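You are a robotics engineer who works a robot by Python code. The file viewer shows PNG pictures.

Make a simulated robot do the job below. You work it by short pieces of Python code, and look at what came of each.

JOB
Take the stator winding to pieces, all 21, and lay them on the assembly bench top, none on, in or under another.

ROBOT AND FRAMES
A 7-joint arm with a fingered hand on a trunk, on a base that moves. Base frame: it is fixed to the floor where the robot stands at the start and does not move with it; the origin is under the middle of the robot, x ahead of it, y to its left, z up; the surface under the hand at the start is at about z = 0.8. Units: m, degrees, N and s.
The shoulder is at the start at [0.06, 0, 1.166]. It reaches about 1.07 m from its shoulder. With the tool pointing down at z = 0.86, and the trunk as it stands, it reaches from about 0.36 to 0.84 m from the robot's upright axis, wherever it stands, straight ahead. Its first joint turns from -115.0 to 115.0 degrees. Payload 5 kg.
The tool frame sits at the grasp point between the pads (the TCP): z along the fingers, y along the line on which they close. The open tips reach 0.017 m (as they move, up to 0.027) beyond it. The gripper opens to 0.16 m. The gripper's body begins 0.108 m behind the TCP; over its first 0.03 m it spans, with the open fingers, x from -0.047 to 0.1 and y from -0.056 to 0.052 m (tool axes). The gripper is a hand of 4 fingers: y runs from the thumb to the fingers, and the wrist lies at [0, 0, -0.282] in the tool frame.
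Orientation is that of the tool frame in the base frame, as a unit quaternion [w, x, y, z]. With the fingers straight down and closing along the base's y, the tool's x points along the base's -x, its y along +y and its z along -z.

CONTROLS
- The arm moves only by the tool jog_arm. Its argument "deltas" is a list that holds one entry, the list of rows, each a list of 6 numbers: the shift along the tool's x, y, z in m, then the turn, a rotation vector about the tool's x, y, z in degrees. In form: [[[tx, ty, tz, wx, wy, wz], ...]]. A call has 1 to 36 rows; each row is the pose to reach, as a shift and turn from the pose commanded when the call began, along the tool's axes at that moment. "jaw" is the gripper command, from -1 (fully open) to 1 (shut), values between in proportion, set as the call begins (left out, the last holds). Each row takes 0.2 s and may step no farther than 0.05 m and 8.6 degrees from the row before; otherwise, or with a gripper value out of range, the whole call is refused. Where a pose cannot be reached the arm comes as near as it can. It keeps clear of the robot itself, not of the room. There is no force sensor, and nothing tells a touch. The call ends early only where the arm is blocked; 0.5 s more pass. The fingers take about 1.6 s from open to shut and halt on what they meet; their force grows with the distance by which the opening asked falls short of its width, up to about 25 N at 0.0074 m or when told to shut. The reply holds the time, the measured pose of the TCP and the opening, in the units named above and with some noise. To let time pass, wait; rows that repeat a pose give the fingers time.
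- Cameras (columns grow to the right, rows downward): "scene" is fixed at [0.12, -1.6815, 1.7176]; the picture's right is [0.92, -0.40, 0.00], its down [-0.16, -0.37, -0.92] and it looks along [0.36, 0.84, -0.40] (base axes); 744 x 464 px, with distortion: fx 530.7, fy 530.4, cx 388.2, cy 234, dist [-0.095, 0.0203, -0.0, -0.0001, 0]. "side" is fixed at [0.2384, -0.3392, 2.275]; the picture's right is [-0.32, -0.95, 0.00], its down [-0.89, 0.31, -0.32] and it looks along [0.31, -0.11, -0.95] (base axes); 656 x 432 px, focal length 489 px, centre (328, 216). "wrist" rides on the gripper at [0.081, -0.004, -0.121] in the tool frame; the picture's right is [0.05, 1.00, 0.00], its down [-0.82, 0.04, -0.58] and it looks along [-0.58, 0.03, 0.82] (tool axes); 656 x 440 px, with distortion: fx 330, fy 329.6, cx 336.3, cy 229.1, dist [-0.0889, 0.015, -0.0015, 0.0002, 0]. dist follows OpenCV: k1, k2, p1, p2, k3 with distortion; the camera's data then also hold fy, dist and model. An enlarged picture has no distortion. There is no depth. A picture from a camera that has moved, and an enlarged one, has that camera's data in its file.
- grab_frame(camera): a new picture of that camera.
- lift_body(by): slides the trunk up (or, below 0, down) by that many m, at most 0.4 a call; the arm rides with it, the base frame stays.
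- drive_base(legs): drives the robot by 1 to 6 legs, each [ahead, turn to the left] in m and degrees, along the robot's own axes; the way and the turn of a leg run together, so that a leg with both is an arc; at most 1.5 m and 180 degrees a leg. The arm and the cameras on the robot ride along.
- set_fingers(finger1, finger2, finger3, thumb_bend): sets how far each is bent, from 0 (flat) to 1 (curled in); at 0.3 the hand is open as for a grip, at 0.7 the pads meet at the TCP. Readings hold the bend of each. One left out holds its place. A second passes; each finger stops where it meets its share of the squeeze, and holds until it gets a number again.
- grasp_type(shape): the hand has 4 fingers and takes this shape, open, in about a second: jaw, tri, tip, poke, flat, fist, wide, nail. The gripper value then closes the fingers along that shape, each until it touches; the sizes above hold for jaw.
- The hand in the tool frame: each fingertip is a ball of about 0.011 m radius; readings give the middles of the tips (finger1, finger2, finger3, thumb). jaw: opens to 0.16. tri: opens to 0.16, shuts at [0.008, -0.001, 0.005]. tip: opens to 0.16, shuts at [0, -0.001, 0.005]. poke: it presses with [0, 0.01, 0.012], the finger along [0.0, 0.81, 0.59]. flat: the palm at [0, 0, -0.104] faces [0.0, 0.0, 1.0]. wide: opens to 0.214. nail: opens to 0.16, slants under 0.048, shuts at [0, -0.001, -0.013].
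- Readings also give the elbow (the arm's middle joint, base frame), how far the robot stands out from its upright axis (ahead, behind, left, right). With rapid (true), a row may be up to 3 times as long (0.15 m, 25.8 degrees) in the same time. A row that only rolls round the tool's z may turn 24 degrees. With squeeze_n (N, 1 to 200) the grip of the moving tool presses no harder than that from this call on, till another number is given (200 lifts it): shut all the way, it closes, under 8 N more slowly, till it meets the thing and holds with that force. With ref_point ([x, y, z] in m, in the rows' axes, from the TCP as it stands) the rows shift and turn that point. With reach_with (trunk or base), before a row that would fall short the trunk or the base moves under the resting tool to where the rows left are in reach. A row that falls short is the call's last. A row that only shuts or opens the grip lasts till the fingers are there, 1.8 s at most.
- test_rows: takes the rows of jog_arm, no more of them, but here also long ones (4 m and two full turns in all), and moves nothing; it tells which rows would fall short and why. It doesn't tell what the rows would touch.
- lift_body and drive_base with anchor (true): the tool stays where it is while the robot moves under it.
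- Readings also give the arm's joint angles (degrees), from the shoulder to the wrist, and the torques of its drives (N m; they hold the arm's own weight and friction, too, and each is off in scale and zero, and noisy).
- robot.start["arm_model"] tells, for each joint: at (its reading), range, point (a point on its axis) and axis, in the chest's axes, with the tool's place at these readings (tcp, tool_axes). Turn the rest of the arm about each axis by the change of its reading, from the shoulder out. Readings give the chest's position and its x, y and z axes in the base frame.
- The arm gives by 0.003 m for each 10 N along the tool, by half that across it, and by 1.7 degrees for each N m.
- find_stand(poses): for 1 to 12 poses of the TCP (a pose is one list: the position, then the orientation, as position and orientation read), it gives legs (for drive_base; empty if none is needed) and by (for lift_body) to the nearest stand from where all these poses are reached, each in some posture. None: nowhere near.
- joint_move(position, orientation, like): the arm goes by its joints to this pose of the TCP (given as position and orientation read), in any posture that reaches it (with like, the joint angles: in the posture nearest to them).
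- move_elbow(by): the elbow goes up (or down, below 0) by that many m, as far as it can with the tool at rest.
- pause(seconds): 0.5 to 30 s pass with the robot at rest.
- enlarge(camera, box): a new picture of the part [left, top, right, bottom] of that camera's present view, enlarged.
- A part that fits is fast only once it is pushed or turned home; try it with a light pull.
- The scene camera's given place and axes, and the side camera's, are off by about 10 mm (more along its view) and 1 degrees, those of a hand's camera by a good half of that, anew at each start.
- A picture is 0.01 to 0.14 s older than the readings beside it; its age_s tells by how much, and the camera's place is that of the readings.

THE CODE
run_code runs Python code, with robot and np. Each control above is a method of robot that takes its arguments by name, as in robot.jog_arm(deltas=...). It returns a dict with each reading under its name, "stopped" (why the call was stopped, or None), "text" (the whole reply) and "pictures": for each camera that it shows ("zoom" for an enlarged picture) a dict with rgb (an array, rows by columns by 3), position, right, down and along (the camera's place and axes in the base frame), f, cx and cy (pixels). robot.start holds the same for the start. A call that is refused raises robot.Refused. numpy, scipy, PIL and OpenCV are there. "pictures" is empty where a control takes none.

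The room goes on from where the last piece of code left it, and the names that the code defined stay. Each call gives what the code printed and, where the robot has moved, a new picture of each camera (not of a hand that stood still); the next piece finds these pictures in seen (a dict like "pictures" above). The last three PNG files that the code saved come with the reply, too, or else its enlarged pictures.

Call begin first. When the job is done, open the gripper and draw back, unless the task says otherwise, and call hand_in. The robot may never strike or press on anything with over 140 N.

Request:
begin()

```text
The code runs in /workdir/runs/start0.
time: 0.0
position: [0.5309, 0.1228, 1.106]
orientation: [0.0, 0.0, 1.0, 0.0]
width: 0.1599
shape: jaw
bend: [0.3, 0.3, 0.3, 0.3]
fingertips: [[0.03, 0.0902, 0.0066], [0.0, 0.0896, 0.0064], [-0.0307, 0.0894, 0.0074], [0.0004, -0.0927, 0.0038]]
joint angles: [-4.2, 12.4, 12.0, 105.5, -23.3, 73.4, -93.1]
joint torques: [1.17, -21.68, -0.12, -9.09, -0.06, -0.03, -0.1]
elbow: [0.1797, 0.0193, 1.536]
trunk travel left (down, up): [-0.775, 0.215]
robot x, y, heading: [0.0029, 0.0038, 0.1]
stands out: [0.585, 0.302, 0.345, 0.345]
chest position: [-0.0, 0.0005, 1.1662]
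chest axes: [[1.0, 0.0, 0.0], [0.0, 1.0, -0.0001], [0.0, 0.0001, 1.0]]
at 0 s; pictures: scene, wrist, side
```

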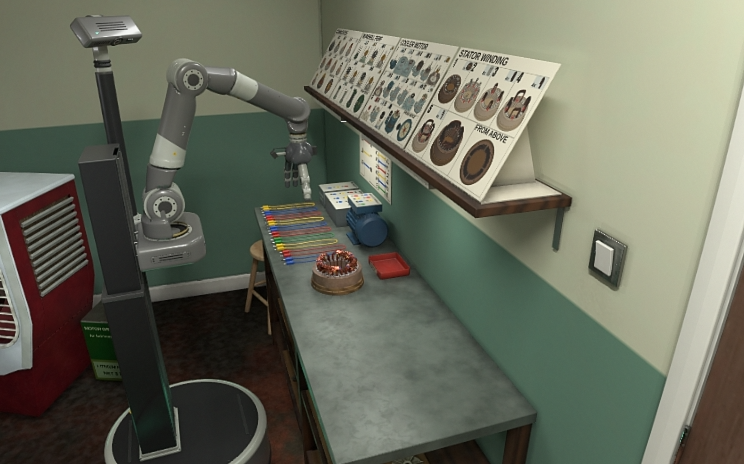

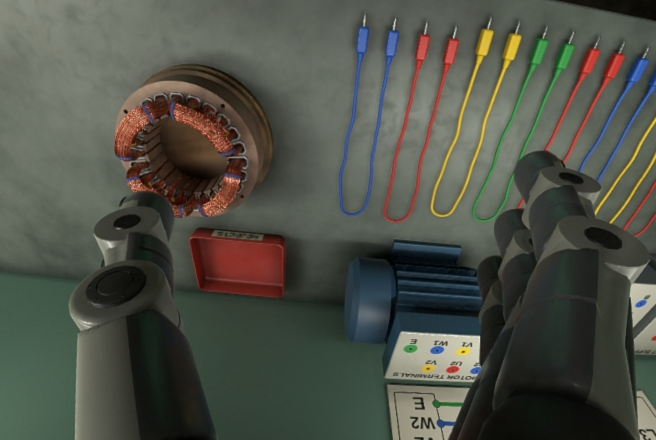

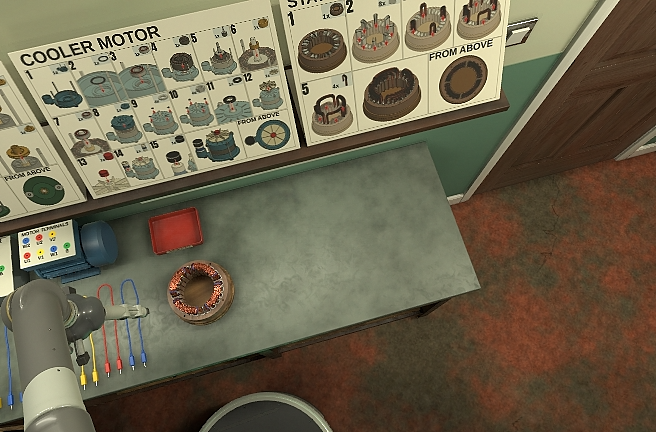

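```python
from PIL import Image
def sv(p,name):
    Image.fromarray(np.asarray(p['rgb']).astype(np.uint8)).save(name)
r=robot.enlarge(camera='scene',box=[405,40,565,205]); sv(r['pictures']['zoom'],'a.png')
r=robot.enlarge(camera='side',box=[280,0,520,150]); sv(r['pictures']['zoom'],'b.png')
r=robot.enlarge(camera='wrist',box=[100,50,290,230]); sv(r['pictures']['zoom'],'c.png')
print(r['text'])
print(robot.start.keys())
print(robot.start['arm_model'])
for k,v in robot.start['pictures'].items(): print(k,{a:b for a,b in v.items() if a!='rgb'})
```

```text
2.30 times; it has an f, cx and cy of its own
dict_keys(['stopped', 'text', 'time', 'position', 'orientation', 'width', 'shape', 'bend', 'fingertips', 'joint angles', 'joint torques', 'elbow', 'trunk travel left (down, up)', 'robot x, y, heading', 'stands out', 'chest position', 'chest axes', 'pictures', 'arm_model'])
{'at': [-4.19, 12.44, 12.04, 105.55, -23.34, 73.36, -93.13], 'range': [[-112.0, 112.0], [-18.0, 155.0], [-147.0, 147.0], [2.0, 147.0], [-164.0, 164.0], [-164.0, 164.0], [-172.0, 172.0]], 'point': [[0.06, -0.0001, -0.0999], [0.06, -0.0001, 0.0001], [0.0849, 0.0017, 0.1134], [0.1801, 0.0169, 0.3696], [0.3046, 0.0536, 0.3461], [0.5305, 0.1241, 0.2219], [0.5306, 0.1241, 0.1519]], 'axis': [[0.0, 0.0001, -1.0], [-0.0731, 0.9973, 0.0001], [0.2147, 0.0157, 0.9765], [-0.2746, 0.9605, 0.045], [0.8454, 0.2635, -0.4646], [0.0473, 0.8648, -0.5], [0.0002, 0.0002, -1.0]], 'slides': [False, False, False, False, False, False, False], 'tcp': [0.5306, 0.1241, -0.0599], 'tool_axes': [[-1.0, -0.0001, -0.0002], [-0.0001, 1.0, 0.0002], [0.0002, 0.0002, -1.0]]}
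scene {'position': array([ 0.12  , -1.6815,  1.7176]), 'right': array([ 0.9185, -0.3954,  0.    ]), 'down': array([-0.1588, -0.3688, -0.9159]), 'along': array([ 0.3621,  0.8412, -0.4015]), 'f': 530.7, 'cx': 388.2, 'cy': 234.0, 'fy': 530.4, 'dist': array([-0.095 ,  0.0203, -0.    , -0.0001,  0.    ]), 'model': 'radial', 'age_s': 0.066}
wrist {'position': array([0.4499, 0.1216, 1.2274]), 'right': array([-5.210e-02,  9.987e-01, -6.000e-04]), 'down': array([0.8158, 0.0429, 0.5767]), 'along': array([ 0.5759,  0.0296, -0.817 ]), 'f': 330.0, 'cx': 336.3, 'cy': 229.1, 'fy': 329.6, 'dist': array([-0.0889,  0.015 , -0.0015,  0.0002,  0.    ]), 'model': 'radial', 'age_s': 0.034}
side {'position': array([ 0.2384, -0.3392,  2.275 ]), 'right': array([-0.3249, -0.9458,  0.    ]), 'down': array([-0.8946,  0.3073, -0.3244]), 'along': array([ 0.3068, -0.1054, -0.9459]), 'f': 488.8, 'cx': 328.0, 'cy': 216.0, 'age_s': 0.094}
at 0 s; pictures: a.png, b.png, c.png
```

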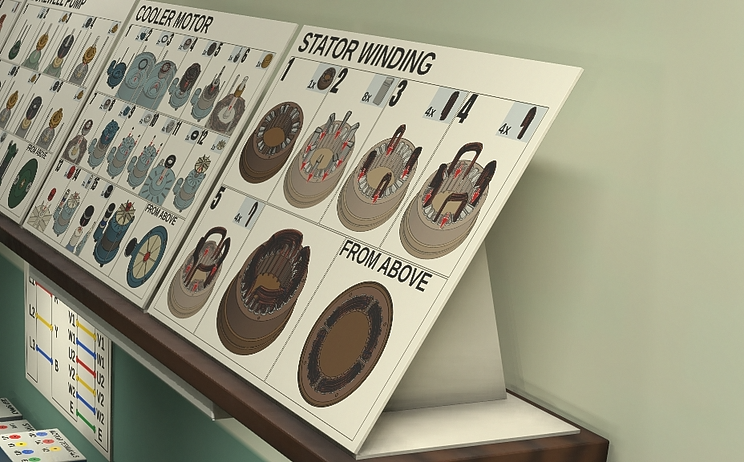

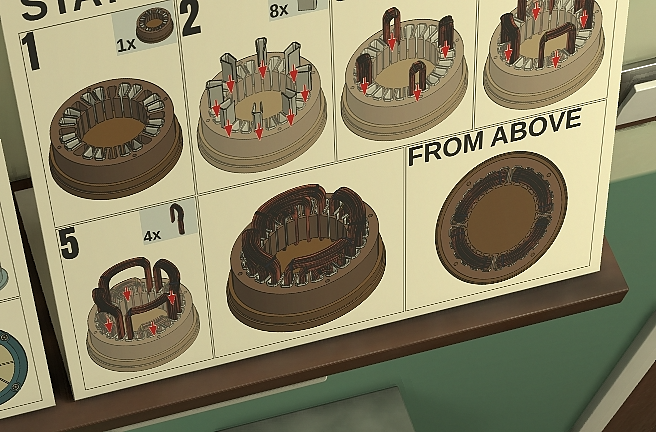

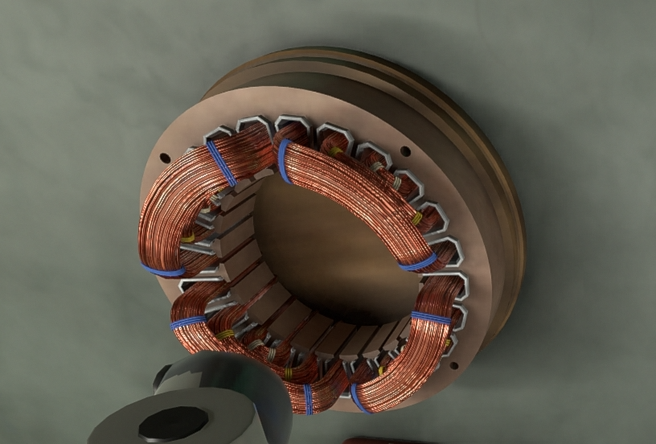

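```python
r=robot.enlarge(camera='scene',box=[460,62,545,135]); sv(r['pictures']['zoom'],'a.png')
r=robot.enlarge(camera='side',box=[335,0,445,72]); sv(r['pictures']['zoom'],'b.png')
r=robot.enlarge(camera='side',box=[300,55,430,140]); sv(r['pictures']['zoom'],'c.png')
print(r['text'])
```

```text
5.05 times; it has an f, cx and cy of its own
at 0 s; pictures: a.png, b.png, c.png
```

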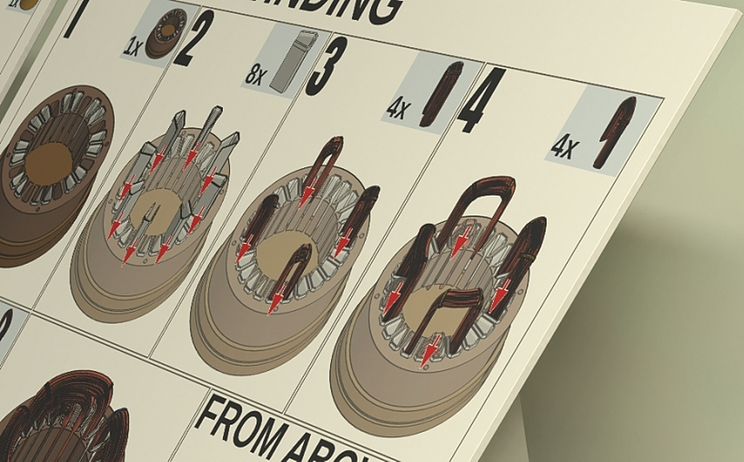

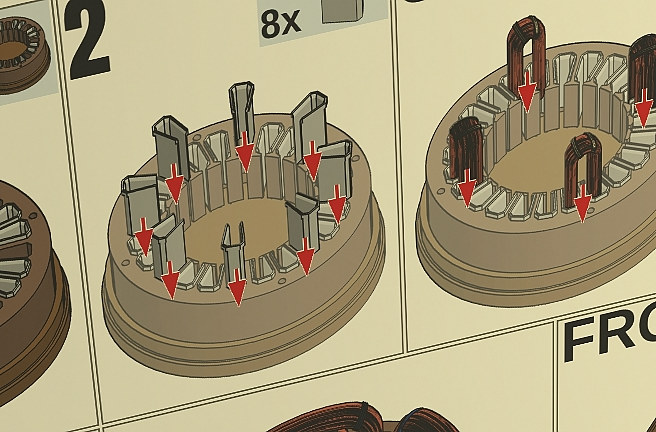

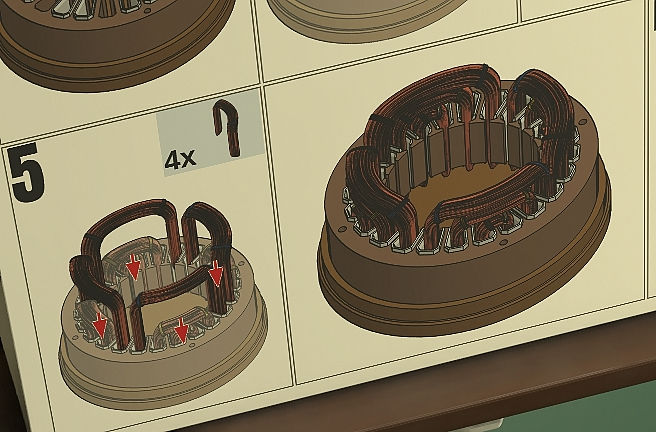

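```python
r=robot.enlarge(camera='scene',box=[280,235,400,310]); sv(r['pictures']['zoom'],'a.png')
r=robot.enlarge(camera='side',box=[145,255,255,328]); sv(r['pictures']['zoom'],'b.png')
r=robot.enlarge(camera='side',box=[400,0,510,72]); sv(r['pictures']['zoom'],'c.png')
print(r['text'])
```

```text
5.96 times; it has an f, cx and cy of its own
at 0 s; pictures: a.png, b.png, c.png
```

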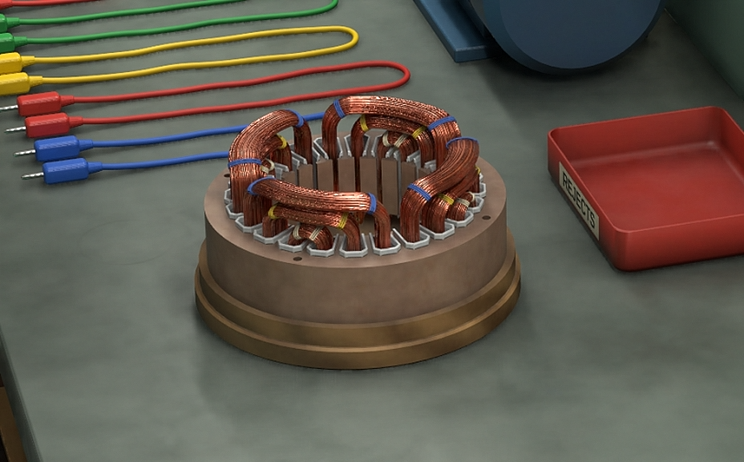

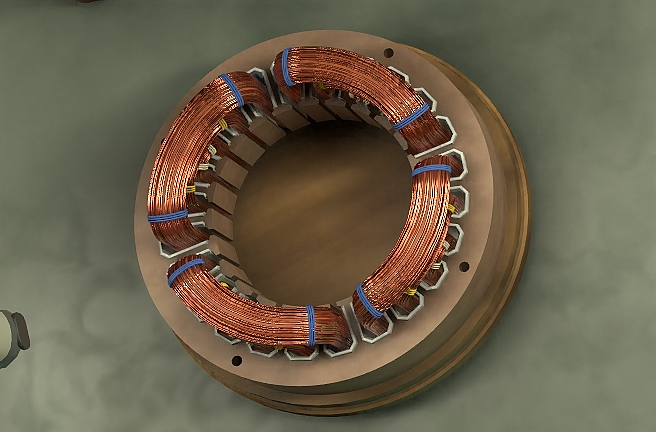

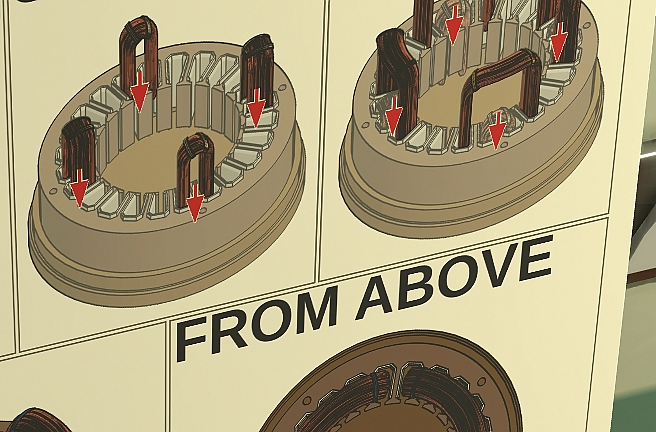

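```python
lib = r'''
import numpy as np, cv2, time
from PIL import Image, ImageDraw
from scipy.spatial.transform import Rotation as Rot
np.set_printoptions(precision=4, suppress=True, linewidth=150)
def sv(p,name):
    a = p['rgb'] if isinstance(p,dict) else p
    Image.fromarray(np.asarray(a).astype(np.uint8)).save(name)
def Kof(p):
    return np.array([[p['f'],0,p['cx']],[0,p.get('fy',p['f']),p['cy']],[0,0,1.]])
def Dof(p):
    d=p.get('dist',None)
    return np.zeros(5) if d is None else np.array(d,float)
def Rof(p):
    return np.array([p['right'],p['down'],p['along']],float).T
def ray(p,uv):
    uv=np.array(uv,float).reshape(-1,1,2)
    n=cv2.undistortPointsIter(uv,Kof(p),Dof(p),None,None,(3,50,1e-9)).reshape(-1,2)
    d=np.c_[n,np.ones(len(n))]@Rof(p).T
    return d/np.linalg.norm(d,axis=1)[:,None]
def onz(p,uv,z):
    d=ray(p,uv); o=np.array(p['position'])
    return np.squeeze(o+d*((z-o[2])/d[:,2])[:,None])
def proj(p,X):
    X=np.array(X,float).reshape(-1,3)
    c=(X-np.array(p['position']))@Rof(p)
    return np.squeeze(cv2.projectPoints(c,np.zeros(3),np.zeros(3),Kof(p),Dof(p))[0])
def tri(obs):
    A=np.zeros((3,3));b=np.zeros(3)
    for p,uv in obs:
        d=ray(p,uv)[0];M=np.eye(3)-np.outer(d,d);A+=M;b+=M@np.array(p['position'])
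    X=np.linalg.solve(A,b)
    return X,[float(np.round(np.linalg.norm(proj(p,X)-uv),1)) for p,uv in obs]
def q2R(q): return Rot.from_quat([q[1],q[2],q[3],q[0]]).as_matrix()
def R2q(R):
    q=Rot.from_matrix(R).as_quat(); return [float(q[3]),float(q[0]),float(q[1]),float(q[2])]
'''
open('lib.py','w').write(lib); exec(lib)
P=robot.start['pictures']
S,D,W=P['scene'],P['side'],P['wrist']
print('bench corner front right',tri([(S,(334,462)),(D,(480,289))]))
print('bench corner back right',tri([(S,(537,412)),(D,(427,142))]))
print('shelf front right corner',tri([(S,(477,205)),(D,(509,101))]))
print('stator',tri([(S,(337,266)),(D,(197,290)),(W,(185,152))]))
print('tray',tri([(S,(389,264)),(D,(176,231)),(W,(238,262))]))
print('blue plug',tri([(S,(284,264)),(D,(145,366)),(W,(364,15))]))
for uv in [(480,289),(427,142),(0,428),(150,200),(200,255),(150,255),(203,245)]: print(uv,onz(D,uv,0.8))
```

```text
bench corner front right (array([ 0.3446, -0.8619,  0.805 ]), [0.2, 0.2])
bench corner back right (array([ 0.8572, -0.9048,  0.7963]), [0.7, 0.5])
shelf front right corner (array([ 0.6483, -0.8873,  1.3683]), [2.1, 1.9])
stator (array([ 0.6131, -0.0587,  0.8498]), [2.0, 1.6, 2.6])
tray (array([ 0.8295, -0.0309,  0.8015]), [1.4, 1.7, 1.7])
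blue plug (array([0.4618, 0.15  , 0.7921]), [2.4, 1.9, 4.8])
(480, 289) [ 0.3454 -0.8638  0.8   ]
(427, 142) [ 0.8575 -0.9041  0.8   ]
(0, 428) [0.4241 0.5602 0.8   ]
(150, 200) [0.955  0.0219 0.8   ]
(200, 255) [ 0.7249 -0.086   0.8   ]
(150, 255) [0.7753 0.0608 0.8   ]
(203, 245) [ 0.7531 -0.1028  0.8   ]
at 0 s; pictures: none, as the robot has not moved
```

```python
lib2 = r'''
ST={'p':None,'R':None,'last':None}
def sync(r):
    ST['p']=np.array(r['position'],float); ST['R']=q2R(r['orientation']); ST['last']=r
def Rd(yaw,tx=0,ty=0):
    # tool down, y axis turned by yaw (deg) about base z; then tilt about the tool's x and y
    R0=np.array([[-1,0,0],[0,1,0],[0,0,-1.]])
    return Rot.from_euler('z',yaw,degrees=True).as_matrix()@R0@Rot.from_rotvec(np.radians([tx,ty,0])).as_matrix()
def rows_for(way,step,astep):
    p0,R0=ST['p'],ST['R']; rows=[];poses=[]
    pa,Ra=p0,R0
    for w in way:
        pb=np.array(w[0],float); Rb=w[1] if w[1] is not None else Ra
        st=w[2] if len(w)>2 else step
        rv=Rot.from_matrix(Ra.T@Rb).as_rotvec()
        n=int(max(1,np.ceil(np.linalg.norm(pb-pa)/st-1e-6),np.ceil(np.degrees(np.linalg.norm(rv))/astep-1e-6)))
        for i in range(1,n+1):
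            poses.append((pa+(pb-pa)*i/n, Ra@Rot.from_rotvec(rv*i/n).as_matrix()))
        pa,Ra=pb,Rb
    return poses
def torow(p,R):
    return [float(v) for v in np.r_[ST['R'].T@(p-ST['p']),np.degrees(Rot.from_matrix(ST['R'].T@R).as_rotvec())]]
def path(way,step=0.03,astep=7,jaw=None,sq=None,quiet=False,**kw):
    poses=rows_for(way,step,astep)
    r=None
    while poses:
        # keep each call's turn well under 180 deg
        k=min(36,len(poses))
        while k>1 and max(np.degrees(np.linalg.norm(Rot.from_matrix(ST['R'].T@R).as_rotvec())) for _,R in poses[:k])>150: k-=1
        ch,poses=poses[:k],poses[k:]
        a=dict(deltas=[[torow(p,R) for p,R in ch]],**kw)
        if jaw is not None: a['jaw']=float(jaw)
        if sq is not None: a['squeeze_n']=sq
        r=robot.jog_arm(**a)
        e=np.array(r['position'])-ch[-1][0]
        ea=np.degrees(np.linalg.norm(Rot.from_matrix(ch[-1][1].T@q2R(r['orientation'])).as_rotvec()))
        if r['stopped'] or np.linalg.norm(e)>0.008 or ea>3:
            print('!! STOP',r['stopped'],e,ea); print(r['text']); sync(r); raise RuntimeError('stopped')
        ST['p'],ST['R']=ch[-1]; ST['last']=r
    if not quiet: print('at',np.array(r['position']),'err mm',np.round(e*1000,1),'%.2f deg'%ea,'w',r['width'],'j',r['joint angles'])
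    return r
def go(p,R=None,**kw): return path([(p,R)],**kw)
def test(way,step=0.1,astep=30):
    poses=rows_for(way,step,astep)
    r=robot.test_rows(deltas=[[torow(p,R) for p,R in poses]]); print(r['text']); return r
def grip(jaw,sq=None,n=1,quiet=False):
    a=dict(deltas=[[[0,0,0,0,0,0]]*n],jaw=float(jaw))
    if sq is not None: a['squeeze_n']=sq
    r=robot.jog_arm(**a); ST['last']=r
    if not quiet: print('grip w',r['width'],'bend',r['bend'],'tips',r['fingertips'],'pos',r['position'],r['stopped'])
    return r
def zoom(cam,box,name=None):
    r=robot.enlarge(camera=cam,box=[int(round(b)) for b in box]); p=r['pictures']['zoom']
    if name: sv(p,name)
    return p
def frame(cam,name=None):
    p=robot.grab_frame(camera=cam)['pictures'][cam]
    if name: sv(p,name)
    return p
SZ={'scene':(744,464),'side':(656,432),'wrist':(656,440)}
def zoomat(cam,X,half,name=None):
    p=frame(cam); u,v=proj(p,X); w,h=SZ[cam]; hh=half*h/w
    u=min(max(u,half),w-half); v=min(max(v,hh),h-hh)
    return zoom(cam,[u-half,v-hh,u+half,v+hh],name)
'''
open('lib2.py','w').write(lib2); exec(lib2)
ST['p']=np.array([0.5306,0.1241,1.1062]); ST['R']=Rd(0)
r=robot.grasp_type(shape='nail'); print(r['text'])
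r=go([0.55,-0.06,1.0],Rd(0,0,0))
print(r['text'])
```

```text
time: 0.9
position: [0.5309, 0.1228, 1.106]
orientation: [0.0, 0.0, 1.0, 0.0]
width: 0.1599
shape: nail
bend: [0.03, 0.3, 0.03, 0.25]
fingertips: [[0.0301, 0.1215, -0.0121], [0.0, 0.0896, 0.0064], [-0.0296, 0.1218, -0.0124], [-0.0003, -0.0928, 0.0039]]
joint angles: [-4.2, 12.4, 12.0, 105.6, -23.3, 73.4, -93.1]
joint torques: [0.68, -21.66, -0.03, -8.4, -0.2, -0.06, -0.13]
elbow: [0.1797, 0.0193, 1.536]
trunk travel left (down, up): [-0.775, 0.215]
robot x, y, heading: [0.0029, 0.0038, 0.1]
stands out: [0.585, 0.302, 0.345, 0.345]
chest position: [0.0001, 0.0005, 1.1662]
chest axes: [[1.0, 0.0, -0.0001], [0.0, 1.0, -0.0001], [0.0001, 0.0001, 1.0]]
at [ 0.5517 -0.0587  1.0013] err mm [1.7 1.3 1.3] 0.16 deg w 0.1599 j [11.6, 21.1, 5.5, 110.4, -17.6, 56.8, -110.0]
time: 3.0
position: [0.5517, -0.0587, 1.0013]
orientation: [-0.001, 0.0, 1.0, 0.001]
width: 0.1599
shape: nail
bend: [0.03, 0.3, 0.03, 0.3]
fingertips: [[0.0301, 0.1215, -0.0121], [0.0002, 0.0904, 0.005], [-0.0296, 0.1218, -0.0124], [-0.0003, -0.0928, 0.0039]]
joint angles: [11.6, 21.1, 5.5, 110.4, -17.6, 56.8, -110.0]
joint torques: [0.83, -24.35, -0.31, -7.76, -0.2, -0.11, -0.1]
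elbow: [0.2308, -0.0332, 1.5111]
joints allow a turn about the tool's z of: [360.0, -90.0]
trunk travel left (down, up): [-0.775, 0.215]
robot x, y, heading: [0.0029, 0.0038, 0.1]
stands out: [0.611, 0.302, 0.345, 0.345]
chest position: [-0.0001, 0.0007, 1.1663]
chest axes: [[1.0, 0.0, 0.0001], [0.0, 1.0, -0.0003], [-0.0001, 0.0003, 1.0]]
at 3 s; pictures: scene, wrist, side
```

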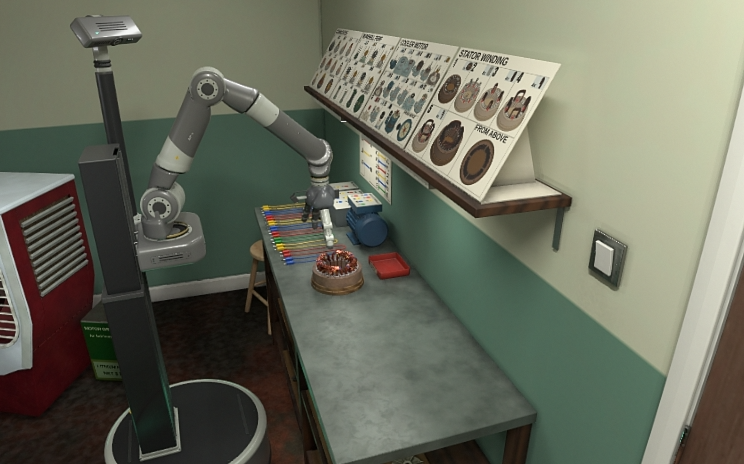

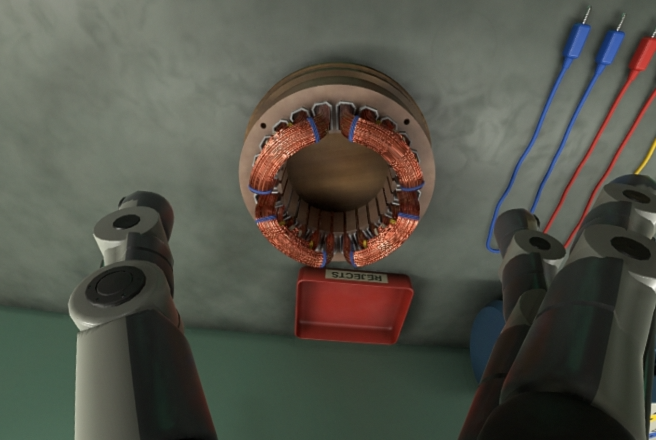

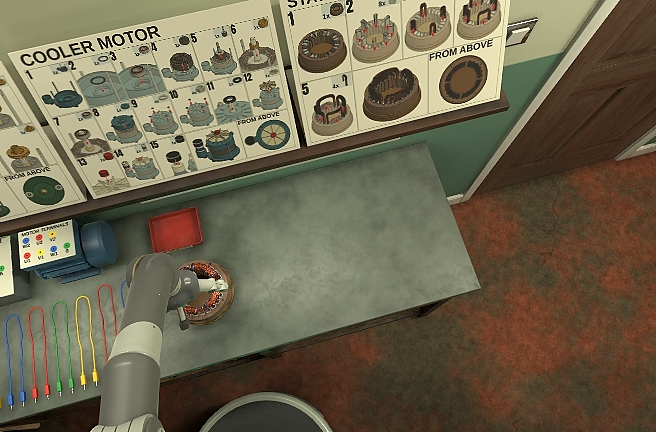

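```python
V=[]
C0=np.array([0.613,-0.059,0.86])
def shot(name,half=130,X=None):
    p=frame('wrist'); z=zoomat('wrist',C0 if X is None else X,half,name)
    V.append(dict(full=p,zoom=z,p=ST['p'].copy(),R=ST['R'].copy(),mp=np.array(ST['last']['position']),mR=q2R(ST['last']['orientation'])))
    return z
shot('v0.png',160)
go([0.59,-0.06,0.96],Rd(0,0,0)); shot('v1.png',200)
go([0.613,-0.04,0.96],Rd(-90,0,0)); shot('v2.png',200)
print({a:b for a,b in V[-1]['zoom'].items() if a!='rgb'})
```

```text
at [ 0.5916 -0.0602  0.9603] err mm [ 1.6 -0.2  0.3] 0.28 deg w 0.1599 j [10.6, 29.2, 5.2, 104.4, -18.0, 54.5, -108.0]
at [ 0.6132 -0.04    0.9608] err mm [0.2 0.  0.8] 0.23 deg w 0.1599 j [-6.9, 32.3, -14.1, 100.4, -5.2, 56.7, -26.8]
{'position': array([0.6096, 0.0408, 1.0814]), 'right': array([ 0.9987,  0.0495, -0.001 ]), 'down': array([ 0.0409, -0.8142,  0.579 ]), 'along': array([ 0.0279, -0.5784, -0.8153]), 'f': 508.0, 'cx': 332.2, 'cy': 328.9, 'age_s': 0.021}
at 7 s; pictures: scene, wrist, side, v0.png, v1.png, v2.png
```

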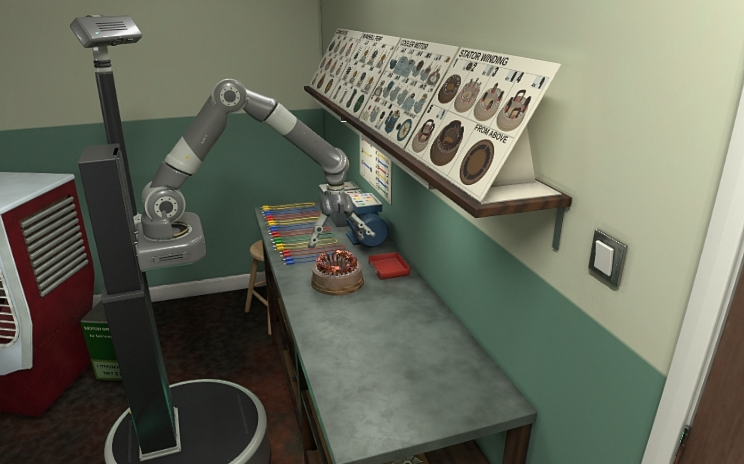

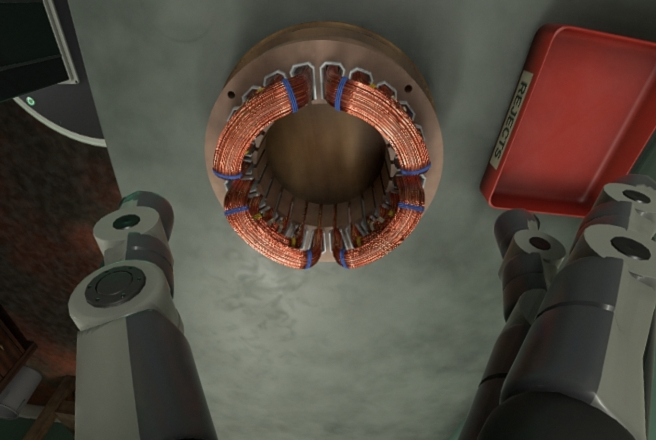

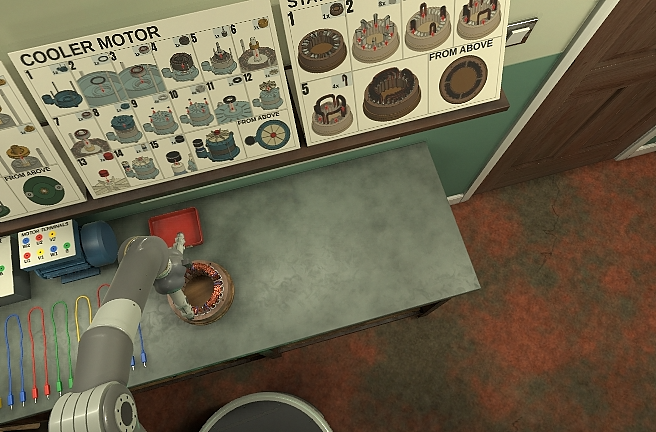

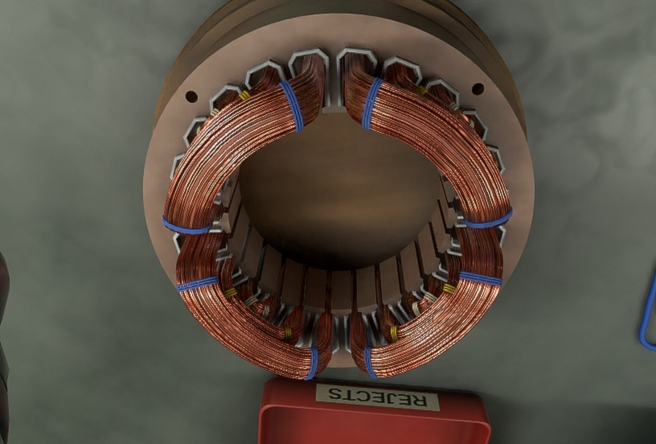

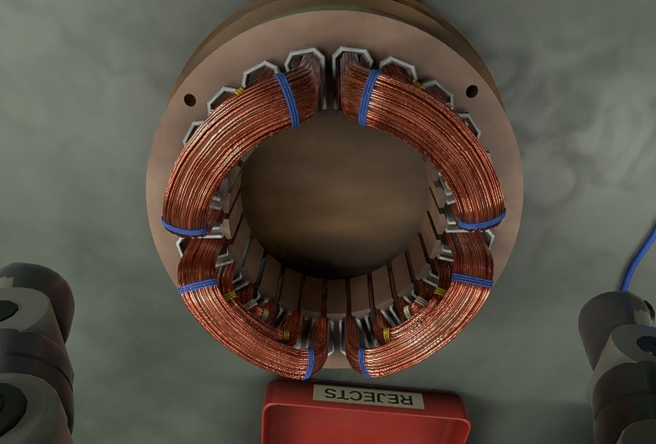

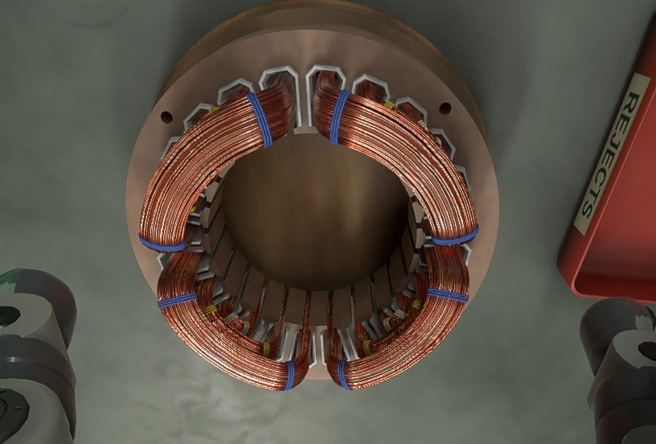

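```python
def viewpose(yaw,back,z):
    R=Rd(yaw); p=C0+R[:,0]*back; p[2]=z; return p,R
for i,(yaw,back,z) in enumerate([(-135,0.0,0.95),(-180,0.02,0.96),(-225,-0.02,0.96)]):
    go(*viewpose(yaw,back,z)); shot('v%d.png'%(i+3),200)
```

```text
at [ 0.6137 -0.0578  0.9489] err mm [ 0.7  1.2 -1.1] 0.32 deg w 0.1599 j [-13.6, 35.3, -25.6, 100.1, 4.1, 57.4, 9.1]
at [ 0.6338 -0.0592  0.9602] err mm [ 0.8 -0.2  0.2] 0.16 deg w 0.1599 j [-20.8, 39.4, -36.6, 96.0, 11.0, 63.1, 46.6]
at [ 0.5999 -0.0437  0.9598] err mm [ 1.   1.2 -0.2] 0.21 deg w 0.1599 j [-33.1, 40.6, -50.3, 103.2, 20.6, 64.0, 84.2]
at 12 s; pictures: scene, wrist, side, v3.png, v4.png, v5.png
```

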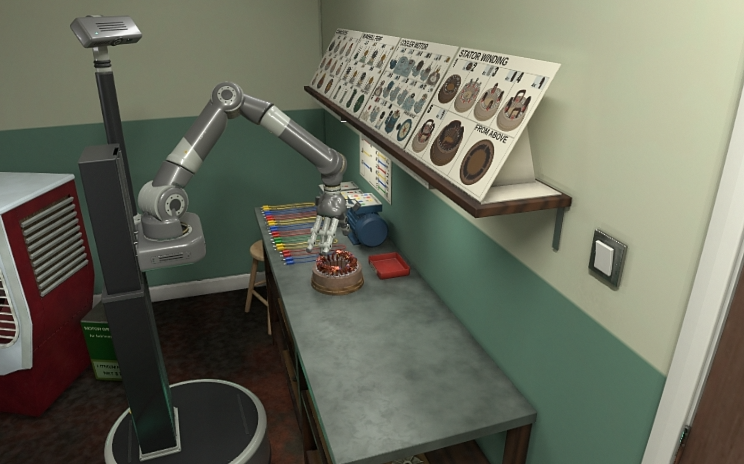

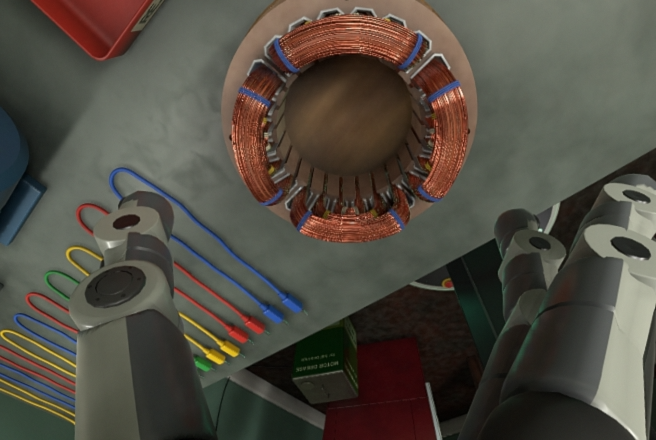

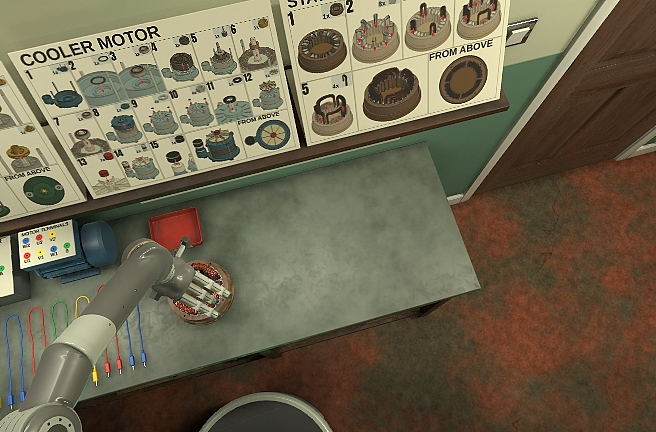

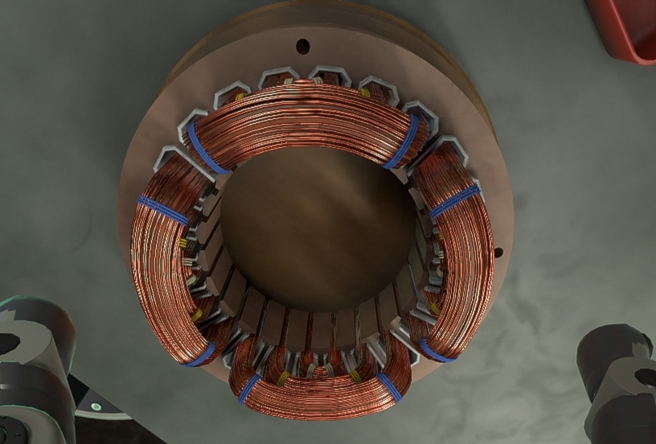

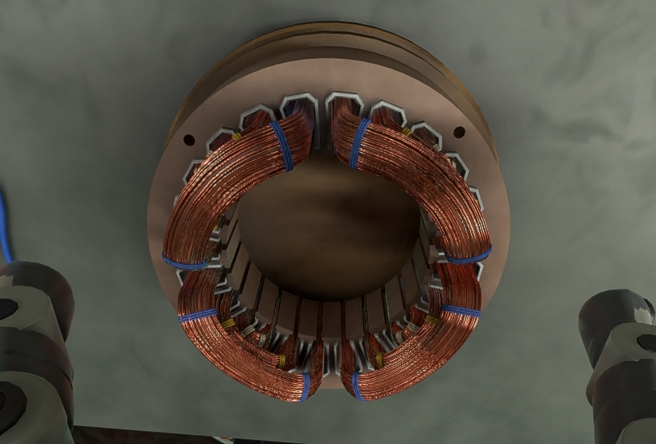

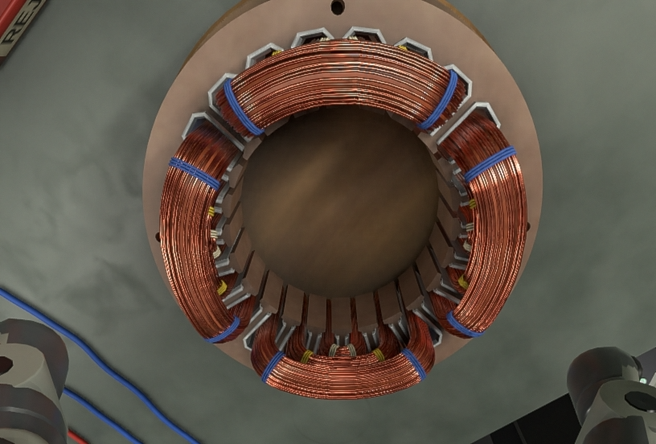

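```python
from scipy.optimize import least_squares
def blob(p,uv,rad=10):
    g=np.asarray(p['rgb']).astype(float).mean(2); u,v=int(uv[0]),int(uv[1])
    u0,v0=max(0,u-rad),max(0,v-rad); s=g[v0:v+rad+1,u0:u+rad+1]
    bg=np.percentile(s,70); lo=s.min(); w=np.clip((bg*0.75+lo*0.25-s)/(bg-lo)*2,0,1)
    yy,xx=np.mgrid[:s.shape[0],:s.shape[1]]
    return np.array([u0+(w*xx).sum()/w.sum(),v0+(w*yy).sum()/w.sum()])
O=[(0,225,(191,97)),(0,135,(478,89)),(1,225,(189,100)),(1,135,(472,91)),(2,135,(166,117)),(2,45,(445,109)),(3,45,(303,46)),(4,45,(189,140)),(4,315,(459,132)),(5,315,(337,7))]
O=[(i,a,blob(V[i]['zoom'],uv)) for i,a,uv in O]+[(3,315,np.array([498.,253.]))]
for o in O: print(o)
for v in V:
    z=v['zoom']; print(v['mR'].T@(z['position']-v['mp']), v['R'].T@(z['position']-v['p']), np.degrees(Rot.from_matrix(v['mR'].T@Rof(z)).as_rotvec()), np.degrees(Rot.from_matrix(v['R'].T@Rof(z)).as_rotvec()))
def corr(p,c):
    q=dict(p); R=Rof(p); q['position']=np.array(p['position'])+R@c[3:6]
    R2=R@Rot.from_rotvec(c[:3]).as_matrix(); q['right'],q['down'],q['along']=R2.T; return q
def res(x):
    out=[]
    for i,a,uv in O:
        t=np.radians(a+x[3]); X=[x[0]+x[4]*np.cos(t),x[1]+x[4]*np.sin(t),x[2]]
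        out+=list((proj(corr(V[i]['zoom'],x[5:]),X)-uv)/1.5)
    return np.r_[out,x[5:8]/0.01,x[8:]/0.005]
s=least_squares(res,np.r_[0.613,-0.059,0.86,0,0.075,np.zeros(6)],x_scale='jac'); print(s.x); print(s.fun*1.5)
print(np.sqrt(np.diag(np.linalg.inv(s.jac.T@s.jac))))
```

```text
(0, 225, array([191.1443,  96.4153]))
(0, 135, array([477.4621,  88.7041]))
(1, 225, array([189.4829,  99.6737]))
(1, 135, array([471.396 ,  91.0295]))
(2, 135, array([167.4368, 117.4183]))
(2, 45, array([444.711 , 108.0158]))
(3, 45, array([302.5511,  46.1857]))
(4, 45, array([188.8225, 139.804 ]))
(4, 315, array([458.8566, 131.9559]))
(5, 315, array([337.3219,   6.5829]))
(3, 315, array([498., 253.]))
[ 0.0807 -0.0047 -0.121 ] [ 0.0788 -0.0036 -0.1225] [-28.2387 -26.7086  83.9546] [-28.2434 -26.5362  84.0099]
[ 0.081  -0.003  -0.1217] [ 0.0789 -0.0031 -0.1223] [-28.3275 -26.7677  84.2304] [-28.0832 -26.6333  84.1292]
[ 0.0804 -0.0038 -0.1208] [ 0.0808 -0.0034 -0.1214] [-28.0687 -26.7058  84.0041] [-28.1631 -26.8836  84.1297]
[ 0.0811 -0.0033 -0.1216] [ 0.0825 -0.0029 -0.1205] [-28.2259 -26.6324  84.2155] [-28.0057 -26.8858  84.3126]
[ 0.0812 -0.0045 -0.1207] [ 0.0818 -0.0041 -0.1211] [-28.1453 -26.6504  83.873 ] [-28.0396 -26.5946  84.0043]
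[ 0.0812 -0.0038 -0.122 ] [ 0.0809 -0.005  -0.122 ] [-28.1185 -26.7944  84.0862] [-27.9734 -26.7962  84.2636]
[ 0.6041 -0.0579  0.8545  4.2616  0.0832 -0.0004 -0.0138  0.0007  0.0022 -0.0078 -0.006 ]
[-0.9159  0.9983 -1.2656  0.9399 -0.1119 -0.9939  0.0025 -1.5388  0.702  -1.0855  2.0018 -0.8387  0.7034  0.6444 -0.2945  0.8152 -0.055   1.1382
 -0.2246  0.1604 -0.5405 -0.6685 -0.0608 -2.0654  0.1085  0.6508 -2.3358 -1.8   ]
[0.0002 0.0002 0.0057 0.5163 0.0009 0.0076 0.0058 0.0089 0.0016 0.0032 0.0042]
at 12 s; pictures: none, as the robot has not moved
```

```python
C0=np.array([0.604,-0.058,0.86])
go([0.60,-0.058,0.98],Rd(-90))
def look(yaw,tx,ty,dist=0.10,back=0.0):
    R=Rd(yaw,tx,ty); p=C0-R[:,2]*(dist+0.0)+R[:,0]*back; return p,R
for i,a in enumerate([(-90,0,28,0.11,0.04),(-90,0,-25,0.11,0.04),(0,25,0,0.14,0.04)]):
    p,R=look(*a); print(p, 'wrist',p-R[:,2]*0.282)
    go(p,R); shot('v%d.png'%(i+6),200)
```

```text
at [ 0.6007 -0.057   0.9793] err mm [ 0.7  1.  -0.7] 0.20 deg w 0.1599 j [-6.9, 29.4, -16.4, 102.1, -5.3, 58.3, -29.7]
[ 0.604  -0.0743  0.9759] wrist [ 0.604  -0.2067  1.2249]
at [ 0.6031 -0.0735  0.977 ] err mm [-0.9  0.8  1.1] 0.20 deg w 0.1599 j [17.1, 36.2, -4.9, 95.1, 11.3, 75.4, -61.2]
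[0.604  0.0247 0.9428] wrist [0.604  0.1439 1.1984]
at [0.6042 0.0223 0.9437] err mm [ 0.2 -2.4  0.9] 0.26 deg w 0.1599 j [-37.2, 40.1, -29.9, 99.7, -23.0, 58.5, 2.2]
[0.564  0.0012 0.9869] wrist [0.564  0.1203 1.2425]
at [0.5646 0.002  0.9861] err mm [ 0.6  0.8 -0.8] 0.12 deg w 0.1599 j [-23.7, 27.7, -12.6, 107.9, -40.1, 61.8, -78.7]
at 23 s; pictures: scene, wrist, side, v6.png, v7.png, v8.png
```

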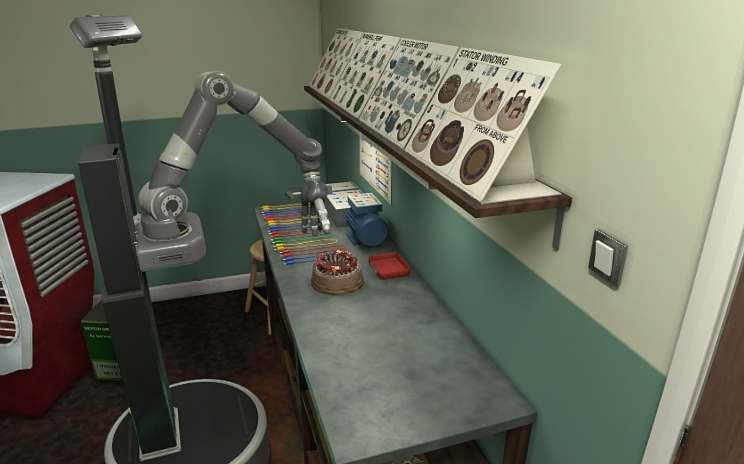

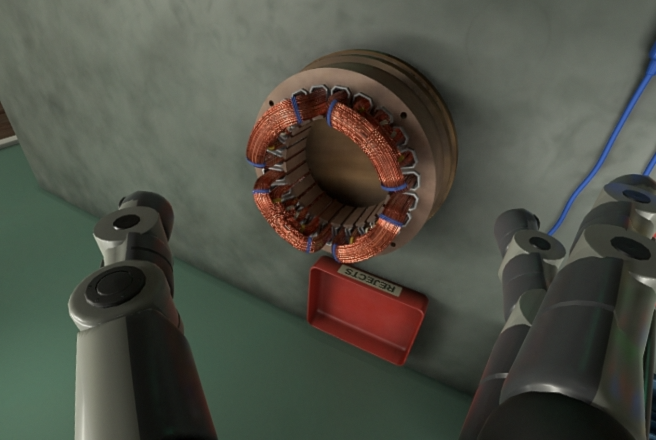

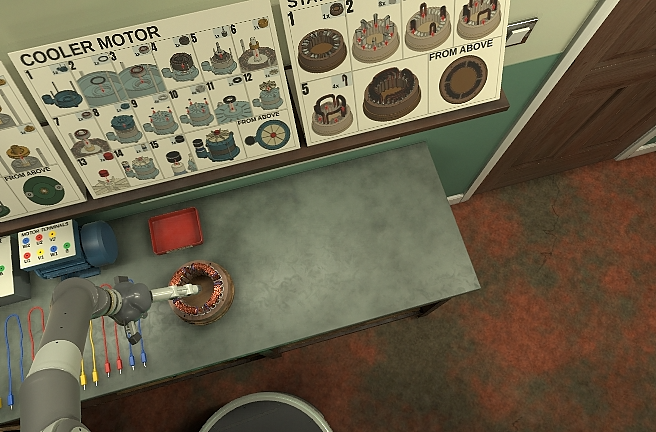

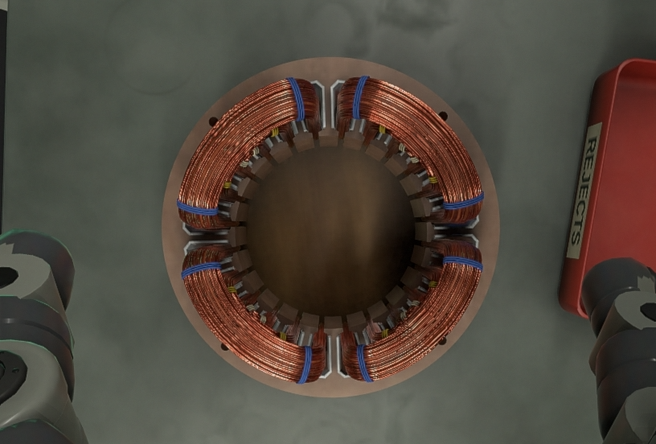

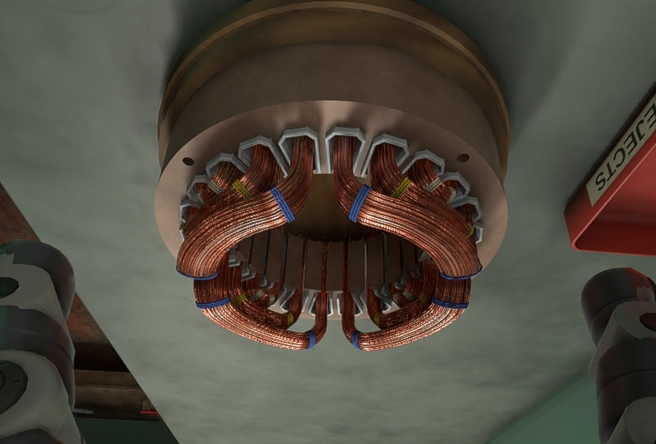

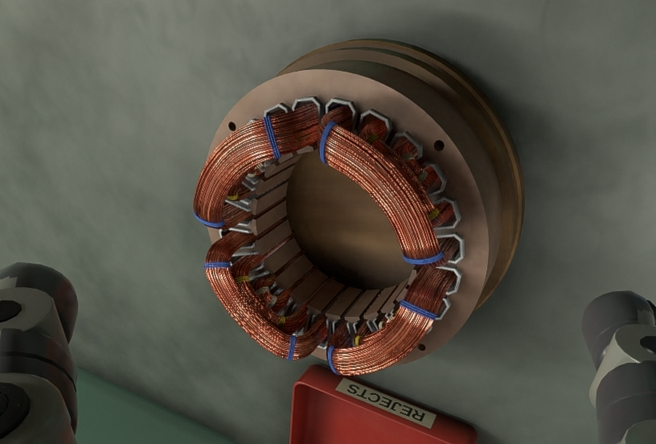

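```python
O2=[(7,135,(188,161)),(7,45,(463,157)),(8,225,(232,126)),(8,135,(439,145)),(8,45,(421,348))]
O+= [(i,a,blob(V[i]['zoom'],uv,8)) for i,a,uv in O2]
O+=[(6,135,np.array([213,121.])),(6,45,np.array([443,116.])),(6,225,np.array([224,346.5])),(6,315,np.array([442,341.]))]
s=least_squares(res,np.r_[0.613,-0.059,0.86,0,0.075,np.zeros(6)],x_scale='jac'); print(s.x); print(s.fun*1.5)
print(np.sqrt(np.diag(np.linalg.inv(s.jac.T@s.jac))))
WC=s.x[5:].copy(); CX=s.x[:2].copy(); ZT=s.x[2]; TH0=s.x[3]
def cyl(r,a,z): 
    t=np.radians(a+TH0); return np.array([CX[0]+r*np.cos(t),CX[1]+r*np.sin(t),z])
def tocyl(X):
    d=X[:2]-CX; return np.array([np.hypot(*d),(np.degrees(np.arctan2(d[1],d[0]))-TH0)%360,X[2]])
def overlay(p,circles,name,pts=(),sc=2):
    im=Image.fromarray(np.asarray(p['rgb']).astype(np.uint8)); im=im.resize((im.width*sc,im.height*sc),Image.LANCZOS); d=ImageDraw.Draw(im)
    for r,z,c in circles:
        uv=(proj(p,[cyl(r,a,z) for a in range(0,361,3)])+0.5)*sc
        for u,v in uv: d.ellipse([u-1,v-1,u+1,v+1],fill=c)
    for X,c in pts:
        u,v=(proj(p,X)+0.5)*sc; d.ellipse([u-3,v-3,u+3,v+3],outline=c)
    im.save(name)
Z=[corr(v['zoom'],WC) for v in V]
for uv in [(163,228),(498,225),(330,57),(332,397),(330,138),(333,331)]: print(tocyl(onz(Z[6],uv,ZT)))
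cs=[(0.09,ZT,'cyan'),(0.05,ZT,'lime'),(0.057,ZT+0.03,'yellow'),(0.074,ZT+0.03,'magenta'),(0.098,0.8,'white')]
overlay(Z[6],cs,'a.png');overlay(Z[7],cs,'b.png');overlay(Z[8],cs,'c.png')
```

```text
[ 0.6041 -0.0579  0.8636  4.2331  0.0825 -0.0015 -0.0149 -0.0005  0.0026 -0.0033 -0.0112]
[-0.603   1.3808 -1.147   1.7238 -0.2339 -1.1003  0.2749 -1.3037  0.2422 -1.036   1.8421 -0.4401  0.2849  0.5847 -0.5477  1.1701 -0.0942  1.8548
 -0.0463 -0.517  -0.6924 -0.1702 -0.6914 -1.4914  1.3545  0.3577 -0.685   0.0212 -0.2692 -1.2896 -0.271  -0.0152  0.3919  0.8194 -0.4396  0.2696
  1.4123 -0.4376 -0.0856 -0.7352 -0.2204 -2.2415 -0.0761  0.7679 -0.9965 -3.3744]
[0.0002 0.0002 0.0007 0.4378 0.0007 0.0056 0.0048 0.0073 0.0013 0.0017 0.0021]
[  0.0877 176.4209   0.8636]
[0.0876 1.7067 0.8636]
[ 0.0884 88.8844  0.8636]
[  0.0884 268.8773   0.8636]
[ 0.0489 89.1723  0.8636]
[  0.0517 269.7016   0.8636]
at 23 s; pictures: a.png, b.png, c.png
```

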